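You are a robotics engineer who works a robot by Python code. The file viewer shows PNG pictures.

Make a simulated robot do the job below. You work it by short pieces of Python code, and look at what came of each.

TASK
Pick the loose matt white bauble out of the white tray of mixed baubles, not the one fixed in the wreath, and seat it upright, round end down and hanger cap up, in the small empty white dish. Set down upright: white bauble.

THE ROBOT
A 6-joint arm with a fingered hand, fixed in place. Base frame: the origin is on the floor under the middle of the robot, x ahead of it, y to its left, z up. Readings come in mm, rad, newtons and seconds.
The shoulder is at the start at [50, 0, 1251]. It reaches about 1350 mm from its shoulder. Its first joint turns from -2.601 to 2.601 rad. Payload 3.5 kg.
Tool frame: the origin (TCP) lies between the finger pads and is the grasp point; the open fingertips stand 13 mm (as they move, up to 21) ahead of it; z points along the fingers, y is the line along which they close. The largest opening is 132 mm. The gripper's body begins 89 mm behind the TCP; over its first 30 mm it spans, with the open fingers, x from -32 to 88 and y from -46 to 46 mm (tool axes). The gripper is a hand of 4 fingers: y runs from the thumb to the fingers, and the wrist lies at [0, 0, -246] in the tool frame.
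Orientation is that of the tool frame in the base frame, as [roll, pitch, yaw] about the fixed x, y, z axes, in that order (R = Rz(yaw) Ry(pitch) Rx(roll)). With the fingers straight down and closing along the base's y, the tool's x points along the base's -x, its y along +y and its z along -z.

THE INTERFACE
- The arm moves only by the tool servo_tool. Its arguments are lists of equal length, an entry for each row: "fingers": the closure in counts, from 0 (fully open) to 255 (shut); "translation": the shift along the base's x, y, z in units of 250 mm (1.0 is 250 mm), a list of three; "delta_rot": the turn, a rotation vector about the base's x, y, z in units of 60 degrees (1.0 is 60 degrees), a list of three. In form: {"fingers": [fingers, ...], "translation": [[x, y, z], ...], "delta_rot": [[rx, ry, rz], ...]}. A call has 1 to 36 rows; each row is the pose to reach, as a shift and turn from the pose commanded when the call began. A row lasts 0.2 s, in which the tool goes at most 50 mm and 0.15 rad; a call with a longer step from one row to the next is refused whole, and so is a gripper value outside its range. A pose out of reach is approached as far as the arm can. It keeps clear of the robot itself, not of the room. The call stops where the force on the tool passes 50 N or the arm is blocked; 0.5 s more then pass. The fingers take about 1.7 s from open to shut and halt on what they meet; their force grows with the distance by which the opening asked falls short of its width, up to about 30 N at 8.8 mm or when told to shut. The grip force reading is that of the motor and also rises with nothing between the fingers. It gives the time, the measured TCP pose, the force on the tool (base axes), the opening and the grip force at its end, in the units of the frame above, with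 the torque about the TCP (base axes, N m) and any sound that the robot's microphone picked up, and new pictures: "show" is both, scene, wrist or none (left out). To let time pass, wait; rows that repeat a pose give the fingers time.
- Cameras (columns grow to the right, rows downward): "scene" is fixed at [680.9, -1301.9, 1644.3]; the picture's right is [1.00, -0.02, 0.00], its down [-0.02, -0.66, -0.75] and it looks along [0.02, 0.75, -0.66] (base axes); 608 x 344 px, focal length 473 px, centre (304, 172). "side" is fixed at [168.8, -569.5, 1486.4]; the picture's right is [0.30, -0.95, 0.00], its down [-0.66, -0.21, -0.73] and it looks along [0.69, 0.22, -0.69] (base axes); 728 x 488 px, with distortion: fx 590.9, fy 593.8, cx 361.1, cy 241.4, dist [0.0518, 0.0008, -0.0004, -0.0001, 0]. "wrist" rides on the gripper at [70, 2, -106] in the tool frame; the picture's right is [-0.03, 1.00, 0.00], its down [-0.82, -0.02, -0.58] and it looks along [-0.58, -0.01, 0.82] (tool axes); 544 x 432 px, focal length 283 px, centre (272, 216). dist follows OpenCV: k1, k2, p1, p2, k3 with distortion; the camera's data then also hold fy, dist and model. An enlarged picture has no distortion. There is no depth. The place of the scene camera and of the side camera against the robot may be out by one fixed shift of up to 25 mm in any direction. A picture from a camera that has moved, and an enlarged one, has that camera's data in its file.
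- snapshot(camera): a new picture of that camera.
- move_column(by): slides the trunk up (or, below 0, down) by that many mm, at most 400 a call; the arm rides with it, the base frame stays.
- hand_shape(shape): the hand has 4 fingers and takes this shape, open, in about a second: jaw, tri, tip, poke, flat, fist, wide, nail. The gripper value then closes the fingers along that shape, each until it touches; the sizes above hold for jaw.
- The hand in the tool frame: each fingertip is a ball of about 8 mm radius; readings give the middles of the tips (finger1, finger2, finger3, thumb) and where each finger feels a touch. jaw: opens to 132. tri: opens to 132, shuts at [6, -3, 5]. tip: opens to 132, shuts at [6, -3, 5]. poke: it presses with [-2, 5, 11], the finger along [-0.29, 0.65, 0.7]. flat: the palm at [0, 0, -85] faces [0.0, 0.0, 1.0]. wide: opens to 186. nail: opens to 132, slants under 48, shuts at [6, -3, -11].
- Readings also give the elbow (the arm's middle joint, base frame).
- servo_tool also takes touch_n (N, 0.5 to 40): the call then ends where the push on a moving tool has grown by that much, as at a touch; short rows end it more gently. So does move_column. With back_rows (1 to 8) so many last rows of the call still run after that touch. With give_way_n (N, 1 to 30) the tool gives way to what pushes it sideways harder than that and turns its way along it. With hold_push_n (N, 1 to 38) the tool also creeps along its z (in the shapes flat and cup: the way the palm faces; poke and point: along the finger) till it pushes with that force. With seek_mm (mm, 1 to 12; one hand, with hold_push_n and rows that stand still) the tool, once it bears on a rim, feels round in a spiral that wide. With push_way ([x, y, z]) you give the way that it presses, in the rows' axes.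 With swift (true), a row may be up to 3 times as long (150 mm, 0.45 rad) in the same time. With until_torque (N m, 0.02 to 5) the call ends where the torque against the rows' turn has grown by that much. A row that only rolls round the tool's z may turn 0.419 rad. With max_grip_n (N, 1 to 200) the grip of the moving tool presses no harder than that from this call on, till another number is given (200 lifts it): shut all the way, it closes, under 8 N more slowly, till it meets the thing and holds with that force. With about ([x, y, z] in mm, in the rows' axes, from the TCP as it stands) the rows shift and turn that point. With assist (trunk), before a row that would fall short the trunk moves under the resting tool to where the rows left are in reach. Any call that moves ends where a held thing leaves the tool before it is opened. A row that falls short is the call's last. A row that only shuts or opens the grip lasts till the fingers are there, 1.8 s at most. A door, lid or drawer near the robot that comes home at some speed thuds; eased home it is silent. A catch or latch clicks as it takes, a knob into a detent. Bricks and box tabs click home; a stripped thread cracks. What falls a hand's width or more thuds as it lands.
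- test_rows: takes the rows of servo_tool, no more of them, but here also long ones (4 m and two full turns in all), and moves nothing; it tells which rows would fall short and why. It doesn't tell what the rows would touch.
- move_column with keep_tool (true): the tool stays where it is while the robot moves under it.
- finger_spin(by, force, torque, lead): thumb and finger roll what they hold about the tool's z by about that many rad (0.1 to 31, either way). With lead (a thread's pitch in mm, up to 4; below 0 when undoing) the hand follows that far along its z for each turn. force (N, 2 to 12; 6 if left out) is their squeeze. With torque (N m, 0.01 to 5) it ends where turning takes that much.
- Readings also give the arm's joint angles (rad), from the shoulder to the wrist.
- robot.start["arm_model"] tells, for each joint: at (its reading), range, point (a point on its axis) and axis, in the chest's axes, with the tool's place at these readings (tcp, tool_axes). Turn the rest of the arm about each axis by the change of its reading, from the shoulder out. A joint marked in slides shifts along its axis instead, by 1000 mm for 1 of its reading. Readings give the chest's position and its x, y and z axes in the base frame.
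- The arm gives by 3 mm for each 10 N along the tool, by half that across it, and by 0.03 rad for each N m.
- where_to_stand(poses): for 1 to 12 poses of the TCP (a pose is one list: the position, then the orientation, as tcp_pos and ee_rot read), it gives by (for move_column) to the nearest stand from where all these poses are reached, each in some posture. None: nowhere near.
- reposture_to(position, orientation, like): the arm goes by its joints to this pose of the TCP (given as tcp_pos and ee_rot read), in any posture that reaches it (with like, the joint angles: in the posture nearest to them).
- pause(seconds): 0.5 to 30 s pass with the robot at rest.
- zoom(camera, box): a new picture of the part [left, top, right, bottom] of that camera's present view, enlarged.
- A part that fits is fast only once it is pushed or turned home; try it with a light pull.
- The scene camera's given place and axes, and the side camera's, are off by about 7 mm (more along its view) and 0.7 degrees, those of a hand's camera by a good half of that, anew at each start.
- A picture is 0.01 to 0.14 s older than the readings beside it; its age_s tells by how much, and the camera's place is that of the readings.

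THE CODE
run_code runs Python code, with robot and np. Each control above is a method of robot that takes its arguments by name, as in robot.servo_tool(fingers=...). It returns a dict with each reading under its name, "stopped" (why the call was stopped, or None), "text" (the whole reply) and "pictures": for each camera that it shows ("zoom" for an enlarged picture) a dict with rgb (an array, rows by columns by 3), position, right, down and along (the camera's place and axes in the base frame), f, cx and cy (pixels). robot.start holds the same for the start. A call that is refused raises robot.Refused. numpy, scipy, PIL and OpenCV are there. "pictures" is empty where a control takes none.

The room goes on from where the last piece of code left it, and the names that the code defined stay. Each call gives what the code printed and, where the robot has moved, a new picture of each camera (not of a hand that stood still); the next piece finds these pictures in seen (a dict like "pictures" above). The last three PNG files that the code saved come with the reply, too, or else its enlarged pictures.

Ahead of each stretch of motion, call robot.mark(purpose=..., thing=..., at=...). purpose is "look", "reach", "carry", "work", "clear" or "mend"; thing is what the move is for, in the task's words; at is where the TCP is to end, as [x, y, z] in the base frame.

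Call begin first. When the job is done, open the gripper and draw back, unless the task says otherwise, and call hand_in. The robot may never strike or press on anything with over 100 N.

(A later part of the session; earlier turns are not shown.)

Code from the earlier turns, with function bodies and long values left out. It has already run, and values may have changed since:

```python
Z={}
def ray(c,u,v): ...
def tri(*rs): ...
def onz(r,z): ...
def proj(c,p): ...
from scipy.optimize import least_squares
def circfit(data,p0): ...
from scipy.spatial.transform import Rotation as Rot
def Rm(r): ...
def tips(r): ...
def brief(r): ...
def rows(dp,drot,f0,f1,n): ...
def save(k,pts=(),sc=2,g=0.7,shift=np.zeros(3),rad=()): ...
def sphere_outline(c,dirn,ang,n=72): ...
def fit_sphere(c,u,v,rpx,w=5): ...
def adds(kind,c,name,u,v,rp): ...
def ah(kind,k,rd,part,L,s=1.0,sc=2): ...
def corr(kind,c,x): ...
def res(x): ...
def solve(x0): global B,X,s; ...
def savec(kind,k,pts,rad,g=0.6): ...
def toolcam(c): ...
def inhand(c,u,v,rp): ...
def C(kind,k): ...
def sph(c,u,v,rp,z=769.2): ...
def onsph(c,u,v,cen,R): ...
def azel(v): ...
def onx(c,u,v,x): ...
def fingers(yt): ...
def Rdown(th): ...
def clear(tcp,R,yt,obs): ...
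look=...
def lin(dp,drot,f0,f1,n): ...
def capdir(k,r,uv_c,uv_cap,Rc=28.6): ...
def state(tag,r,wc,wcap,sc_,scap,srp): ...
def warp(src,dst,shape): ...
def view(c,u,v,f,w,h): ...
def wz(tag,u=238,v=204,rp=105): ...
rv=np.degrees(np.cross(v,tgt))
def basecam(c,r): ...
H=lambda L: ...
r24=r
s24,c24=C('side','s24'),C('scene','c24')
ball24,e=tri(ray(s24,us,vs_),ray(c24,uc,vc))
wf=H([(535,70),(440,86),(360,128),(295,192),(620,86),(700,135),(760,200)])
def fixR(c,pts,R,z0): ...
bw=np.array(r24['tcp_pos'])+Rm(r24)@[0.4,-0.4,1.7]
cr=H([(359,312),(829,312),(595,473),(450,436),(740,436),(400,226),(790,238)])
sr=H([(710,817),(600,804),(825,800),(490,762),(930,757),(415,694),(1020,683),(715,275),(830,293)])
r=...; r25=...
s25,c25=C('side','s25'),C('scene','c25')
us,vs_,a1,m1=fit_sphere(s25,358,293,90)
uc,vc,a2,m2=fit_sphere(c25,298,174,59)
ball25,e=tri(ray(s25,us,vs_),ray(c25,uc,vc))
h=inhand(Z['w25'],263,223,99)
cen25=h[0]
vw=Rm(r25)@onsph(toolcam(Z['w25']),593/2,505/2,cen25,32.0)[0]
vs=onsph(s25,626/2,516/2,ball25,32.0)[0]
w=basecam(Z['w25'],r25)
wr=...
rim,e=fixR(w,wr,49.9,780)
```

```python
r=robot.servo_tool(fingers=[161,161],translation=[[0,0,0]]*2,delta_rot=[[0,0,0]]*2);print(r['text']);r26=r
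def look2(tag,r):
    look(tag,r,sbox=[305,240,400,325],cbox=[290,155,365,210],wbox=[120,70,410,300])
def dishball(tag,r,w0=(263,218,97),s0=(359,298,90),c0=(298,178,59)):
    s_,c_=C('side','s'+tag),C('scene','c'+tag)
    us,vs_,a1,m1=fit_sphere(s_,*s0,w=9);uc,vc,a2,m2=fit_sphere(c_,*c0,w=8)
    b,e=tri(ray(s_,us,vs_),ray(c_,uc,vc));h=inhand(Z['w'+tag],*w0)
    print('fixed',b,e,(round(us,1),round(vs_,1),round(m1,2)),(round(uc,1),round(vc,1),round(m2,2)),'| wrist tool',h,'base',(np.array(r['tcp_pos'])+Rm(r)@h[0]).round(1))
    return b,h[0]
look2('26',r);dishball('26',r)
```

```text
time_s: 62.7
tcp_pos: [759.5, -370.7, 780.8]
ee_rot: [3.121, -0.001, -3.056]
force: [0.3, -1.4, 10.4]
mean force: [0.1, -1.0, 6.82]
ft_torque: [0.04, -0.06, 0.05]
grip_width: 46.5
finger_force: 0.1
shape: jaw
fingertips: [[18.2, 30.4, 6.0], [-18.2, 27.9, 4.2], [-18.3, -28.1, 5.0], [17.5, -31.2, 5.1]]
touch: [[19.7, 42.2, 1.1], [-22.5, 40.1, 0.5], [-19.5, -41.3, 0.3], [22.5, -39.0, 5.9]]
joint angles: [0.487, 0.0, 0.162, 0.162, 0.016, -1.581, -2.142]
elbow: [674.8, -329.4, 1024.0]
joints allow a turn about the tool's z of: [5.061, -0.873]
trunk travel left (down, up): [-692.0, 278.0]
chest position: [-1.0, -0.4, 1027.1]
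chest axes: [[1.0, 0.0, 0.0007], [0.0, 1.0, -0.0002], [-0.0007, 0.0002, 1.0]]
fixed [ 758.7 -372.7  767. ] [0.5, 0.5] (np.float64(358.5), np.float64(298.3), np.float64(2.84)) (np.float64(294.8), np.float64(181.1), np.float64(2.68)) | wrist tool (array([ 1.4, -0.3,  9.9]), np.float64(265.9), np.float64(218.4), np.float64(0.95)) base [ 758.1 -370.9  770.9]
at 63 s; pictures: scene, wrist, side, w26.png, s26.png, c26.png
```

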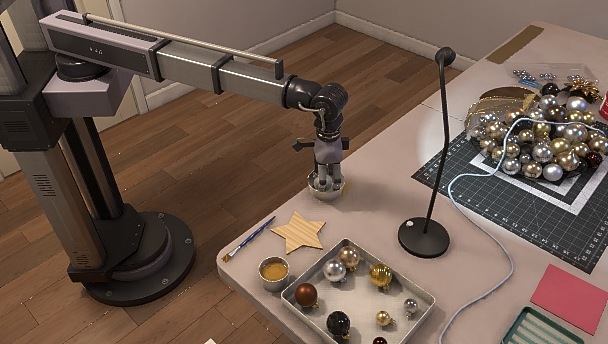

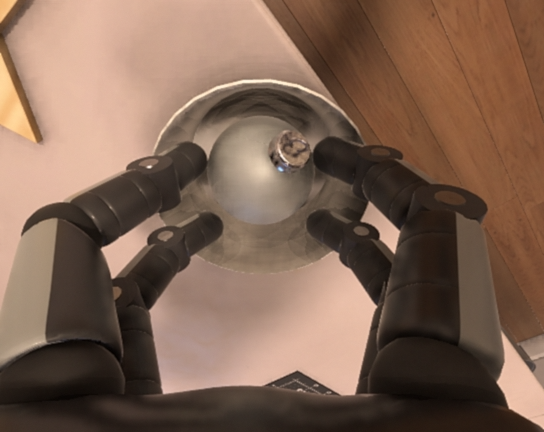

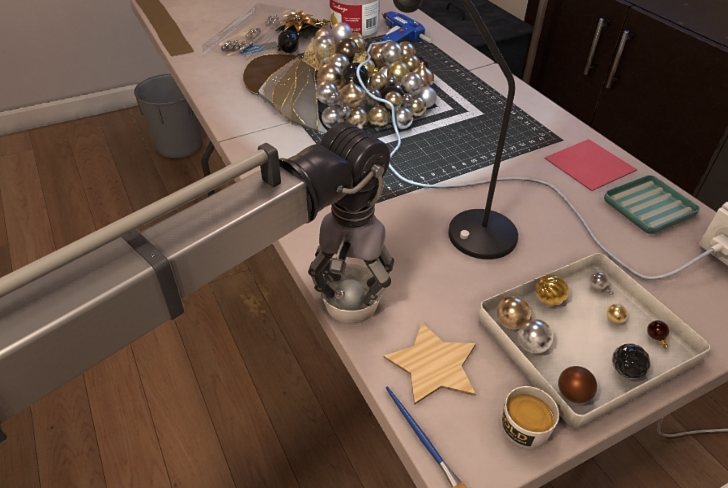

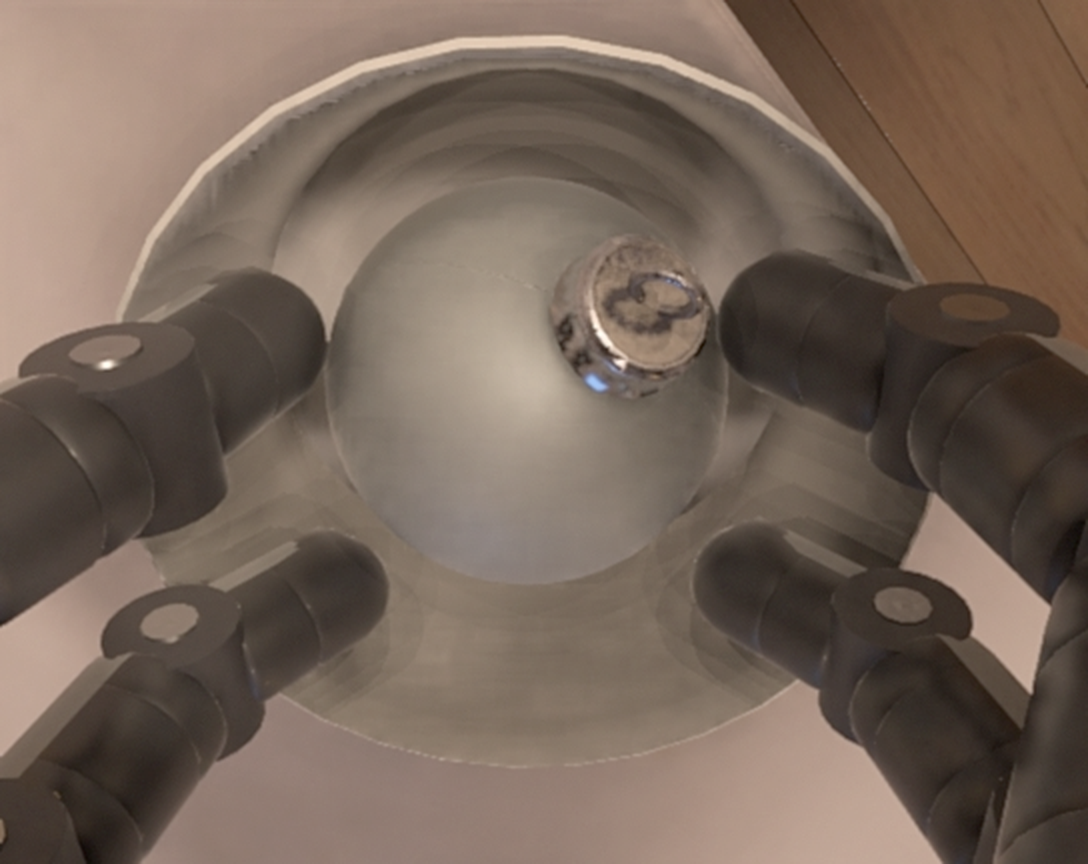

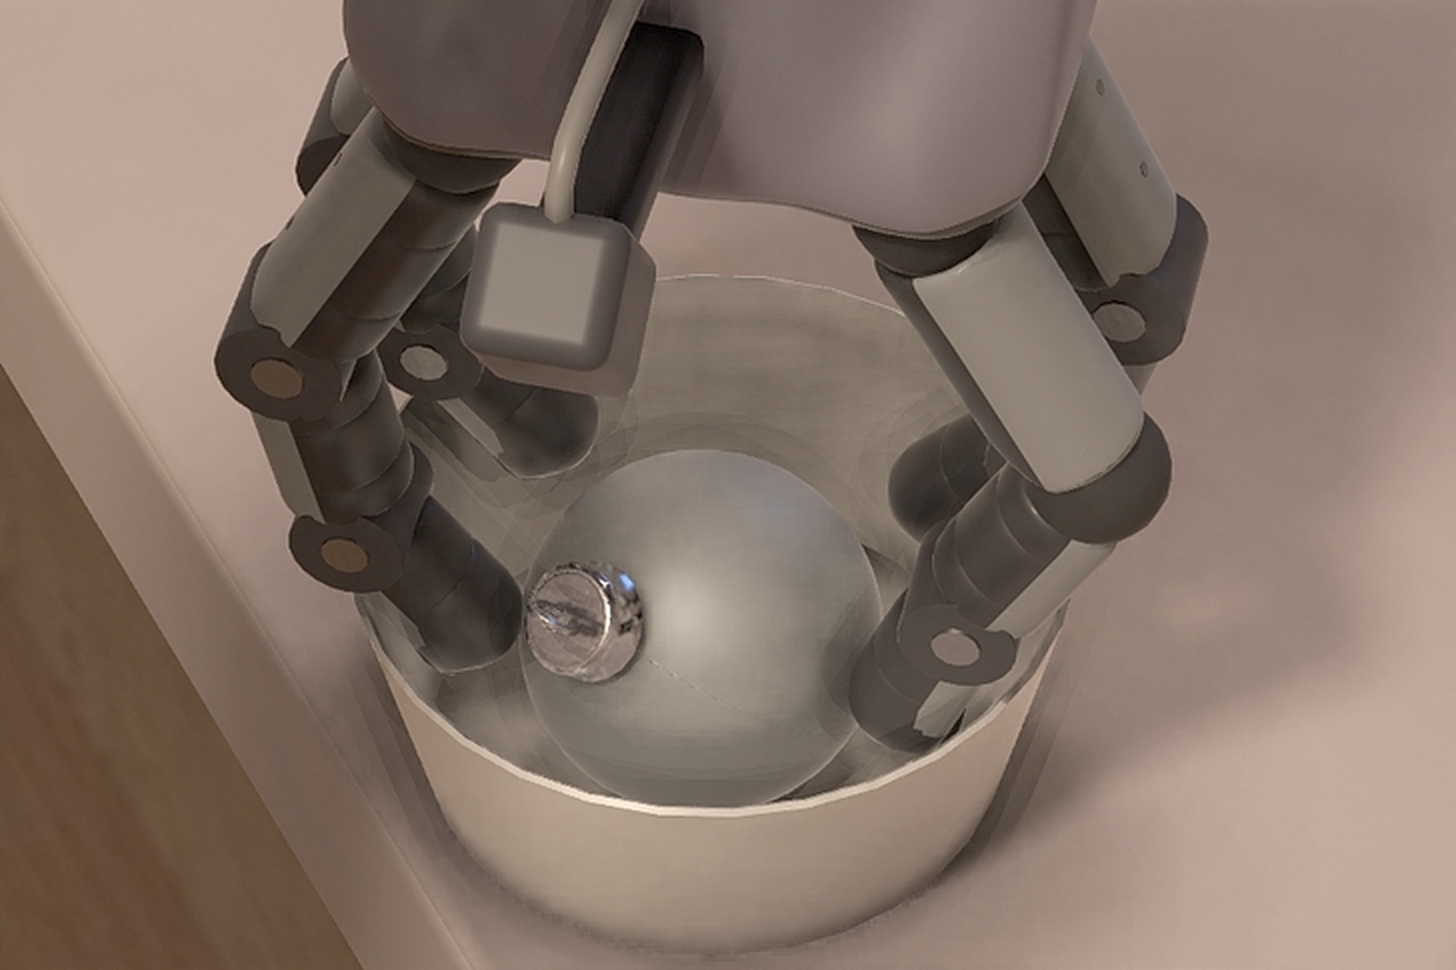

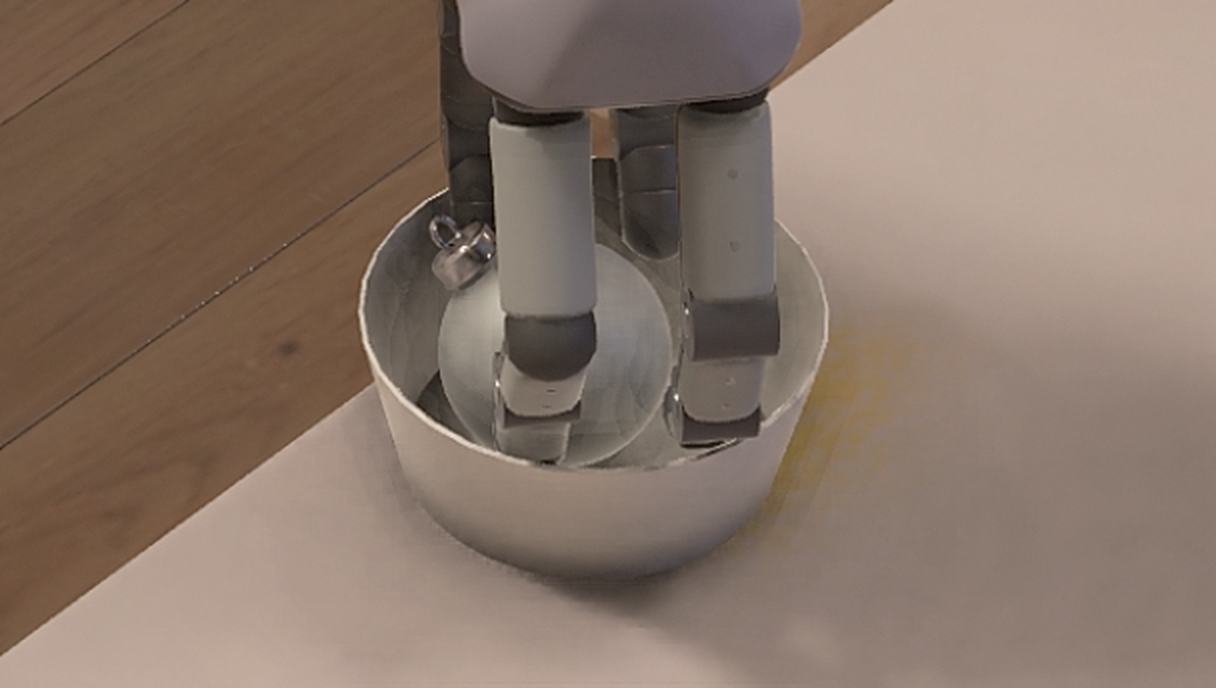

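```python
b26,c26=dishball('26',r26,(264,190,101),(351,314,89),(277,177,58))
vw=Rm(r26)@onsph(toolcam(Z['w26']),650/2,303/2,c26,32.0)[0];vs=onsph(C('side','s26'),570/2,620/2,b26,32.0)[0]
print('axis wrist',vw,azel(vw),'side',vs,azel(vs))
cap,e=tri(ray(C('side','s26'),570/2,620/2),ray(C('scene','c26'),455/2,244/2));print('cap tri',cap-b26,azel(cap-b26),e)
print('tip gaps',[round(np.linalg.norm(np.array(t)-c26)-32.9,1) for t in r26['fingertips']])
w=basecam(Z['w26'],r26)
wr=H([(118,312),(146,240),(200,165),(270,107),(360,62),(463,38),(566,36),(668,54),(757,95),(835,152),(893,220),(530,766),(400,748),(660,747),(300,708),(770,697)])
rim,e=fixR(w,wr,49.9,780);print('rim',rim,e)
```

```text
fixed [ 750.9 -372.8  769.3] [0.3, 0.3] (np.float64(351.1), np.float64(315.9), np.float64(0.73)) (np.float64(277.7), np.float64(176.2), np.float64(0.53)) | wrist tool (array([ 7.4, -0.6, 12. ]), np.float64(264.0), np.float64(193.3), np.float64(0.24)) base [ 752.1 -371.7  768.8]
axis wrist [-0.64232681  0.35855602  0.67723988] (np.float64(150.8), np.float64(42.6)) side [-0.666  0.35   0.658] (np.float64(152.3), np.float64(41.2))
cap tri [-21.2  11.4  21.4] (np.float64(151.7), np.float64(41.6)) [0.4, 0.4]
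tip gaps [np.float64(0.5), np.float64(6.2), np.float64(5.4), np.float64(0.1)]
rim [ 759.7 -370.9  778.9] [-0.   0.   0.  -0.  -0.1 -0.2 -0.1  0.1 -0.   0.1  0.3  0.  -0.  -0.1
  0.2 -0.3]
at 63 s; pictures: none, as the robot has not moved
```

```python
robot.mark(purpose='mend',thing='loose matt white bauble',at=[760.0,-370.5,782.0])
r=robot.servo_tool(fingers=[169],translation=[[0,0,0]],delta_rot=[[0,0,0]]);brief(r);print(r.get('touch'))
r=robot.move_column(by=2.5,touch_n=15);print(r['text'])
if not r.get('touch') or all(t is None or t=='-' for t in r['touch']) or r['force'][2]<1.5:
    tot=(Rot.from_euler('z',46,degrees=True)*Rot.from_rotvec(-np.radians(rv))).as_rotvec(degrees=True)
    rw=lin([0,0,0],tot,169,169,12);rw['fingers']=[169]*7+[177]*5
    t=robot.test_rows(**rw);print(t['text'])
    if 'every row is in reach' in t['text']:
        r=robot.servo_tool(**rw,touch_n=3);print(r['text'])
r27=r;look2('27',r)
```

```text
stopped None
time_s 63.7
tcp_pos [759.4, -370.6, 781.1]
ee_rot [3.122, 0.002, -3.059]
force [1.2, -1.6, 15.8]
ft_torque [0.01, -0.13, -0.01]
grip_width 44.5
finger_force 0.0
fingertips [[18.2, 30.4, 6.0], [-17.8, 28.6, 4.7], [-18.5, -28.7, 5.2], [18.6, -29.9, 4.7]]
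joint angles [0.487, 0.0, 0.162, 0.162, 0.017, -1.581, -2.142]
[[19.9, 40.9, 1.6], [-22.3, 40.2, 2.5], [-20.0, -42.1, 0.7], [22.1, -35.7, 6.6]]
time_s: 64.7
tcp_pos: [759.5, -370.3, 782.6]
ee_rot: [3.12, 0.0, -3.059]
force: [-0.6, 0.3, 6.0]
ft_torque: [0.02, -0.07, 0.0]
grip_width: 42.6
finger_force: 0.0
shape: jaw
fingertips: [[18.7, 30.9, 6.0], [-18.2, 30.9, 6.9], [-18.0, -29.7, 4.9], [18.8, -30.6, 5.8]]
touch: [[20.2, 41.9, 1.9], [-22.2, 41.5, 2.7], [-19.8, -41.5, 2.6], [23.0, -37.7, 6.7]]
joint angles: [0.487, 0.0, 0.162, 0.162, 0.017, -1.583, -2.142]
elbow: [670.4, -328.4, 1027.7]
trunk travel left (down, up): [-694.0, 276.0]
chest position: [-0.7, -0.5, 1027.9]
chest axes: [[1.0, 0.0, 0.0005], [0.0, 1.0, -0.0002], [-0.0005, 0.0002, 1.0]]
at 65 s; pictures: scene, wrist, side, w27.png, s27.png, c27.png
```

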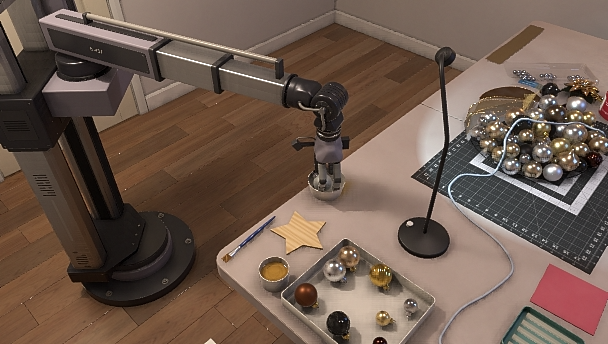

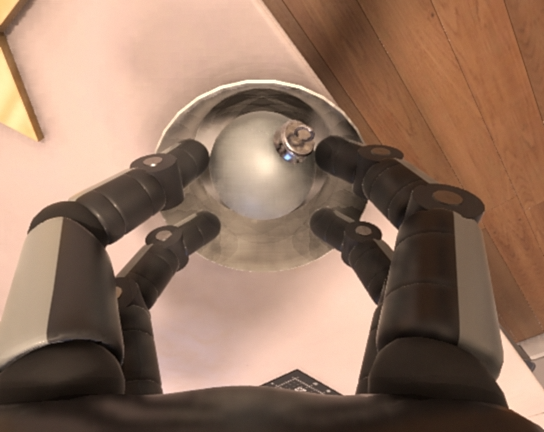

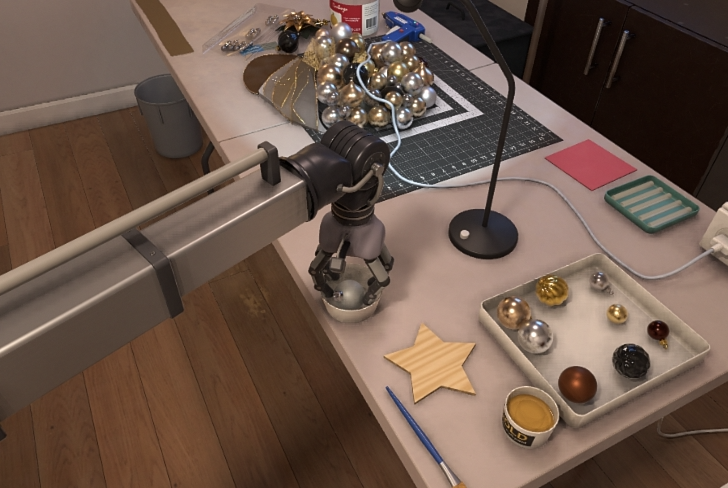

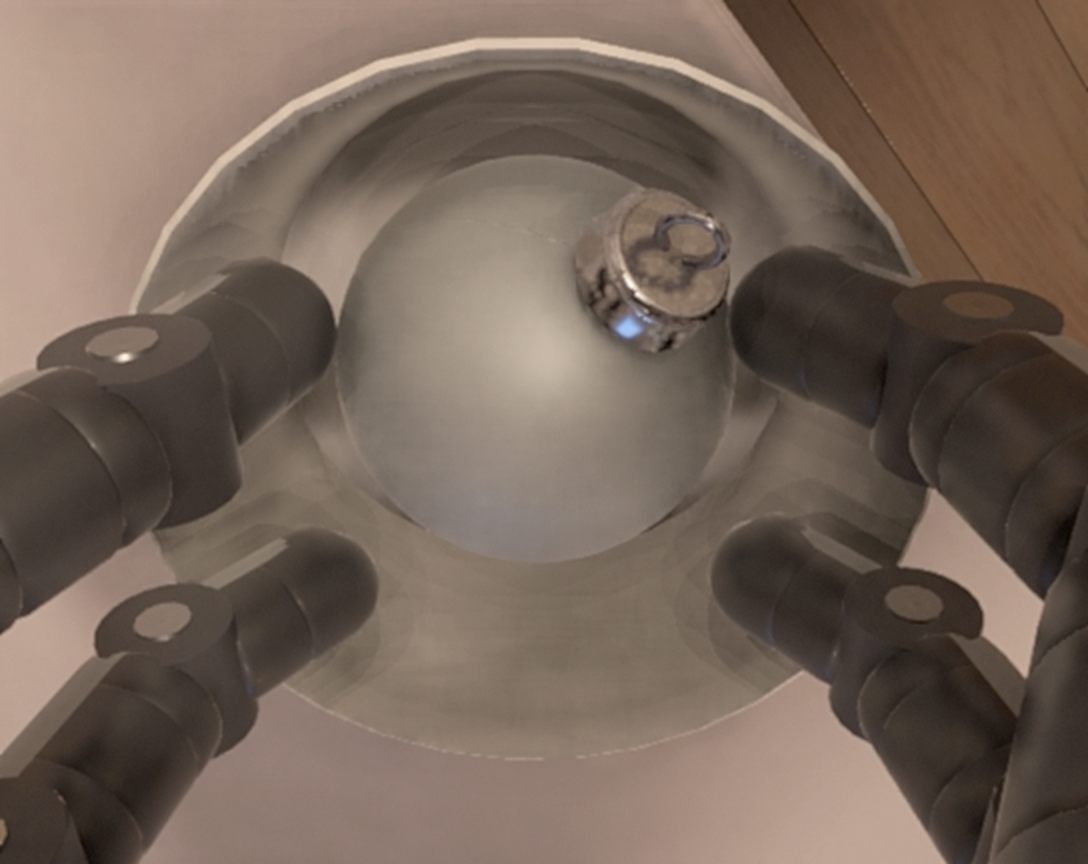

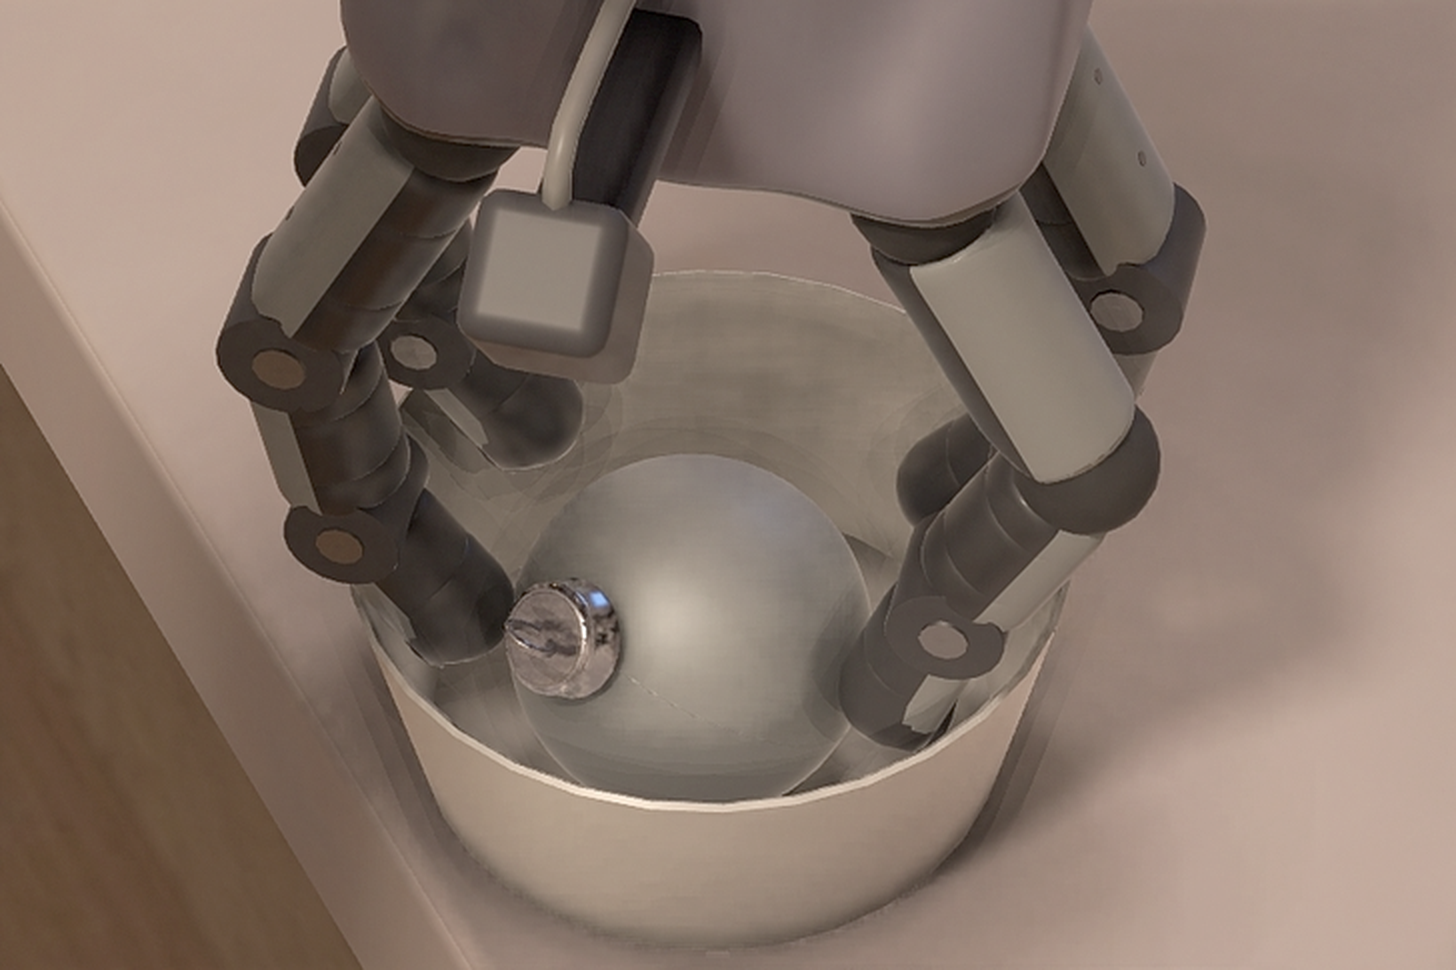

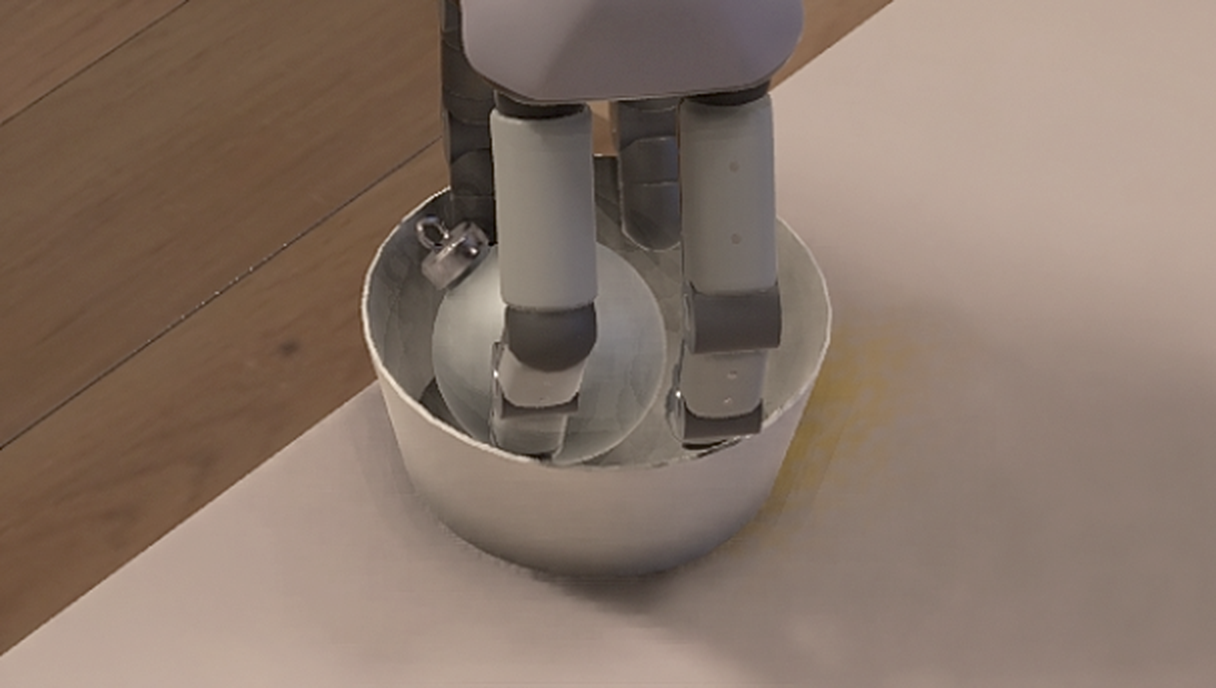

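```python
r=robot.servo_tool(fingers=[179,179],translation=[[0,0,0]]*2,delta_rot=[[0,0,0]]*2);print(r['text']);r28=r
look2('28',r)
```

```text
time_s: 65.8
tcp_pos: [759.9, -370.4, 782.9]
ee_rot: [3.12, -0.003, -3.059]
force: [-0.4, 0.3, 0.5]
mean force: [-0.1, 0.13, 1.79]
ft_torque: [0.02, 0.01, 0.04]
grip_width: 40.6
finger_force: 3.3
shape: jaw
fingertips: [[17.5, 29.0, 4.5], [-18.3, 25.1, 3.6], [-17.8, -23.8, 3.4], [17.7, -27.5, 4.3]]
touch: [[17.1, 23.5, 7.0], -, -, [16.7, -23.5, 7.5]]
joint angles: [0.487, 0.0, 0.162, 0.162, 0.016, -1.583, -2.14]
elbow: [675.2, -330.2, 1025.8]
joints allow a turn about the tool's z of: [5.061, -0.873]
trunk travel left (down, up): [-694.0, 276.0]
chest position: [-0.5, 0.2, 1029.5]
chest axes: [[1.0, 0.0, 0.0], [0.0, 1.0, 0.0], [0.0, 0.0, 1.0]]
at 66 s; pictures: scene, wrist, side, w28.png, s28.png, c28.png
```

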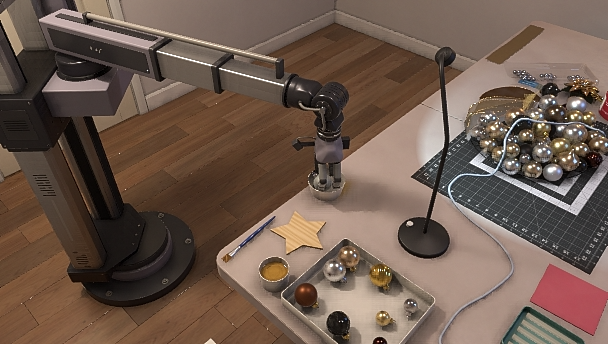

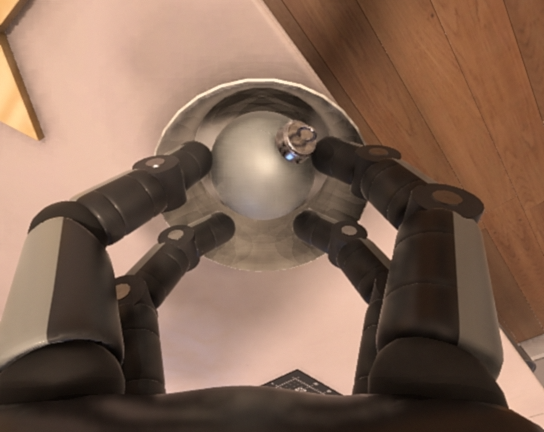

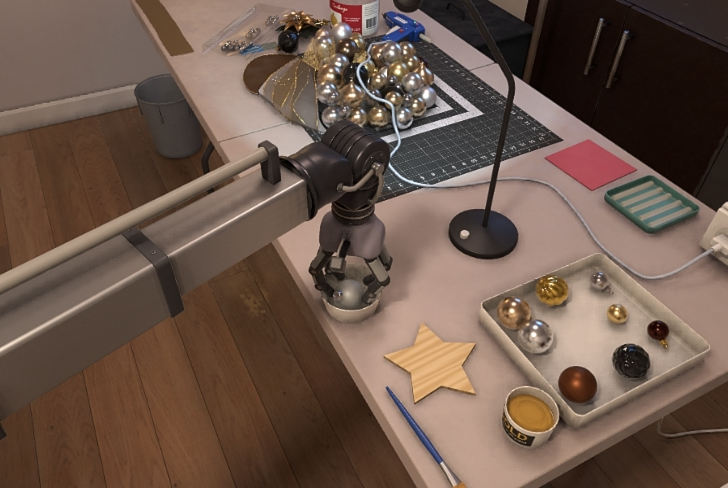

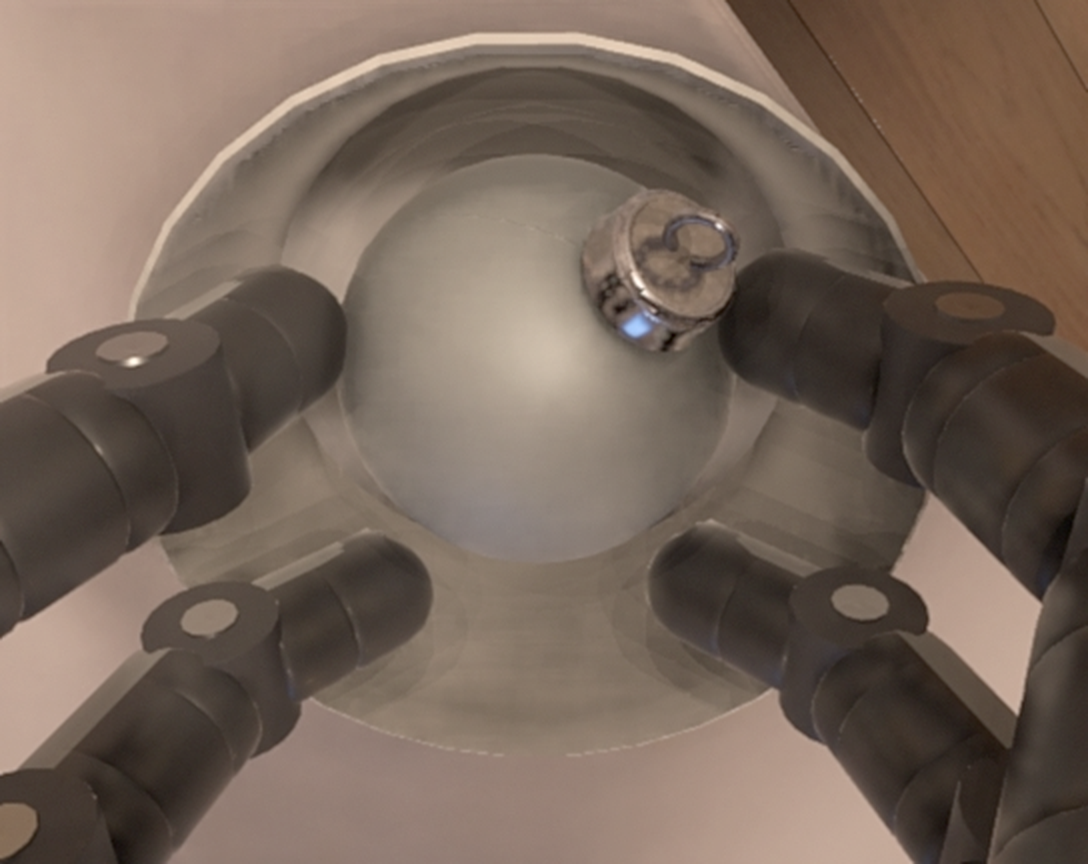

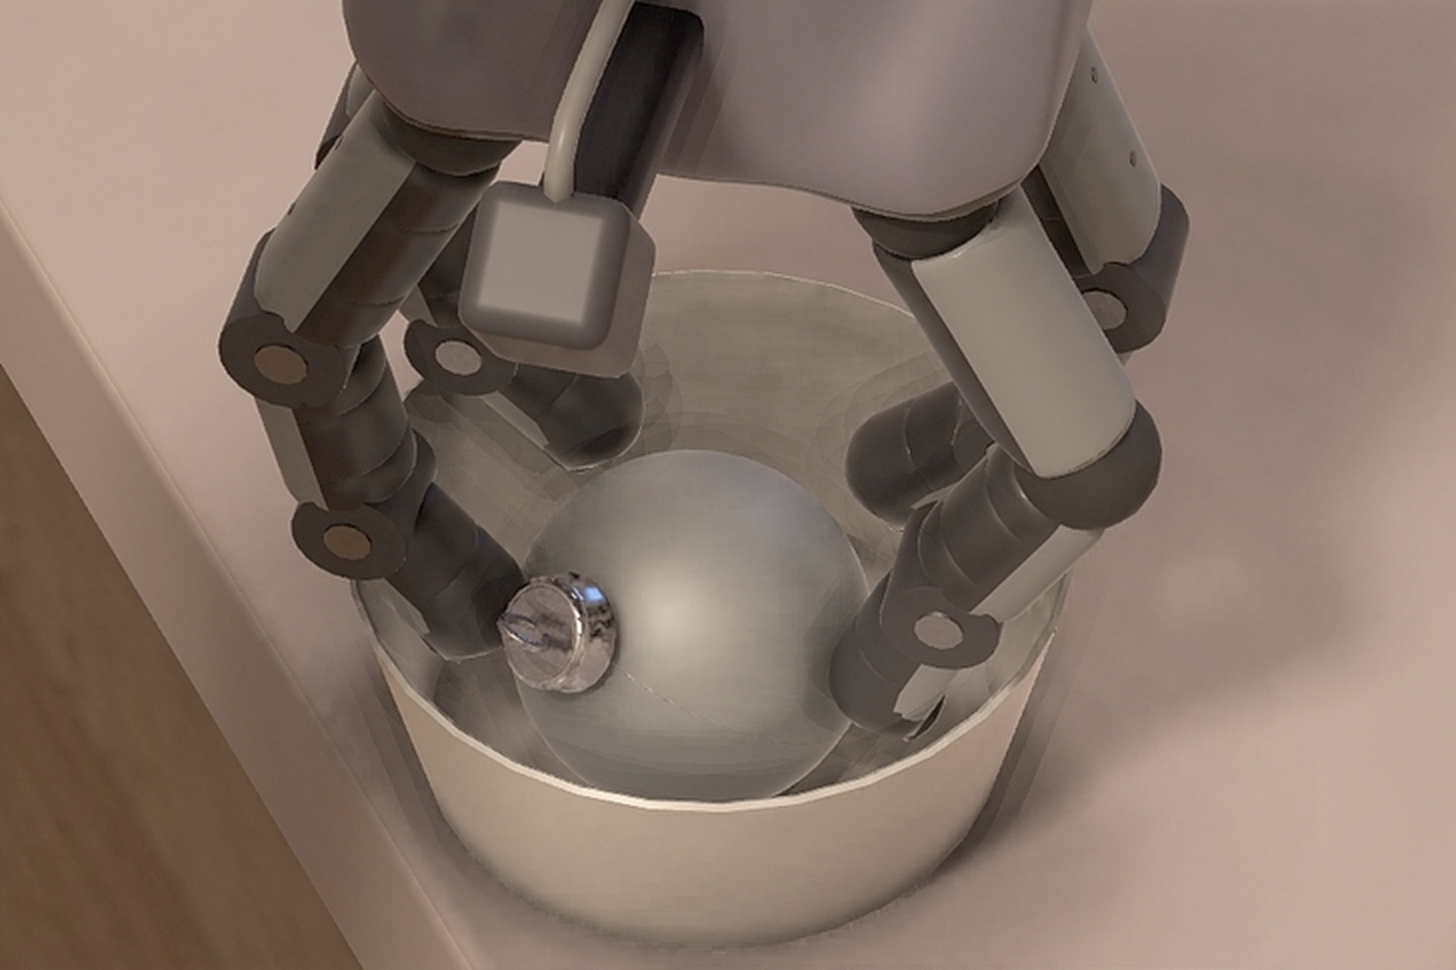

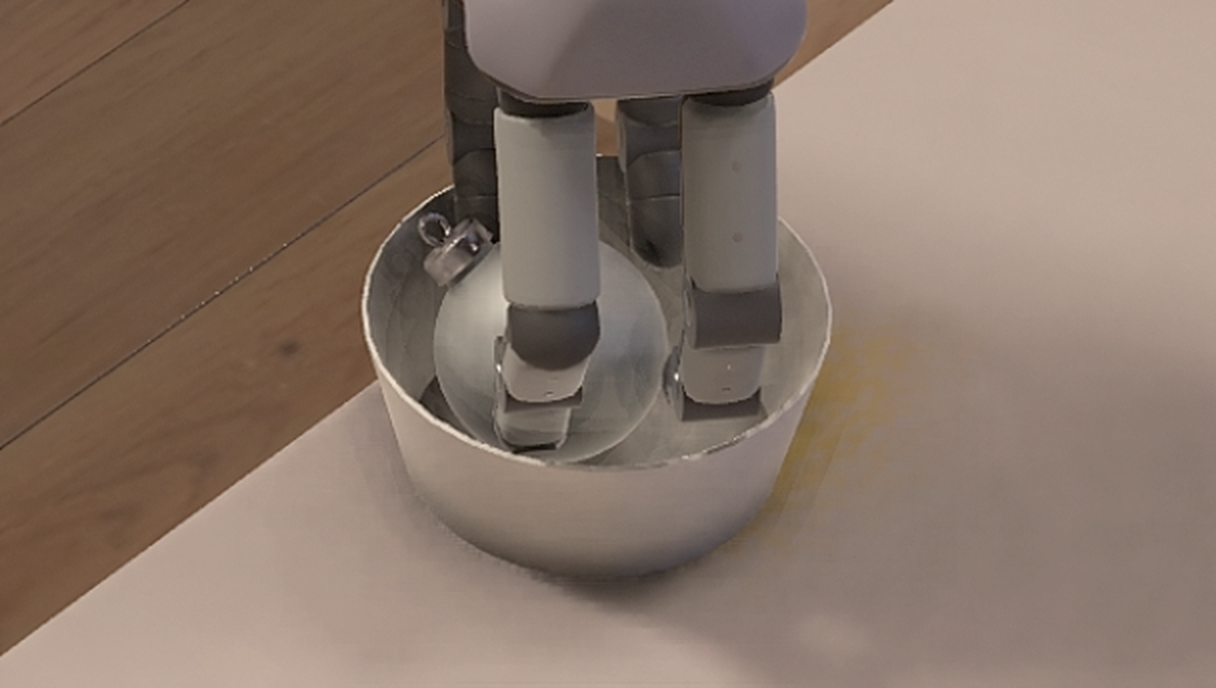

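```python
b28,c28=dishball('28',r28,(269,179,101),(346,316,89),(275,174,58))
def axes(tag,r,b,c,wcap,scap,ccap=None):
    vw=Rm(r)@onsph(toolcam(Z['w'+tag]),wcap[0]/2,wcap[1]/2,c,32.0)[0];vs=onsph(C('side','s'+tag),scap[0]/2,scap[1]/2,b,32.0)[0]
    print('axis wrist',vw.round(3),azel(vw),'side',vs,azel(vs))
    if ccap is not None:
        cap,e=tri(ray(C('side','s'+tag),scap[0]/2,scap[1]/2),ray(C('scene','c'+tag),ccap[0]/2,ccap[1]/2));print('cap tri',(cap-b).round(1),azel(cap-b),e)
axes('28',r28,b28,c28,(682,253),(543,631),(448,240))
r=robot.move_column(by=3,touch_n=10);print(r['text']);r29=r
look2('29',r)
```

```text
fixed [ 750.  -371.7  769.8] [0.3, 0.3] (np.float64(345.9), np.float64(316.3), np.float64(0.98)) (np.float64(275.4), np.float64(173.4), np.float64(0.4)) | wrist tool (array([ 9.5,  0.6, 13.8]), np.float64(268.5), np.float64(182.6), np.float64(0.36)) base [ 750.3 -370.3  769.1]
axis wrist [-0.682  0.43   0.592] (np.float64(147.8), np.float64(36.3)) side [-0.688  0.418  0.593] (np.float64(148.7), np.float64(36.4))
cap tri [-21.6  13.7  19. ] (np.float64(147.6), np.float64(36.6)) [0.4, 0.4]
time_s: 66.8
tcp_pos: [759.2, -371.8, 784.9]
ee_rot: [3.12, -0.003, -3.059]
force: [-0.3, -0.4, 0.3]
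ft_torque: [0.0, -0.03, 0.01]
grip_width: 39.0
finger_force: 1.3
shape: jaw
fingertips: [[17.5, 29.0, 4.5], [-17.7, 25.2, 4.5], [-18.3, -24.7, 4.1], [17.7, -27.5, 4.3]]
touch: [[17.0, 22.4, 7.8], -, -, [15.7, -21.2, 8.3]]
joint angles: [0.487, 0.0, 0.162, 0.162, 0.016, -1.583, -2.14]
elbow: [673.0, -328.0, 1028.6]
trunk travel left (down, up): [-697.0, 273.0]
chest position: [-0.4, -0.2, 1031.5]
chest axes: [[1.0, 0.0, 0.0], [0.0, 1.0, 0.0], [0.0, 0.0, 1.0]]
at 67 s; pictures: scene, wrist, side, w29.png, s29.png, c29.png
```

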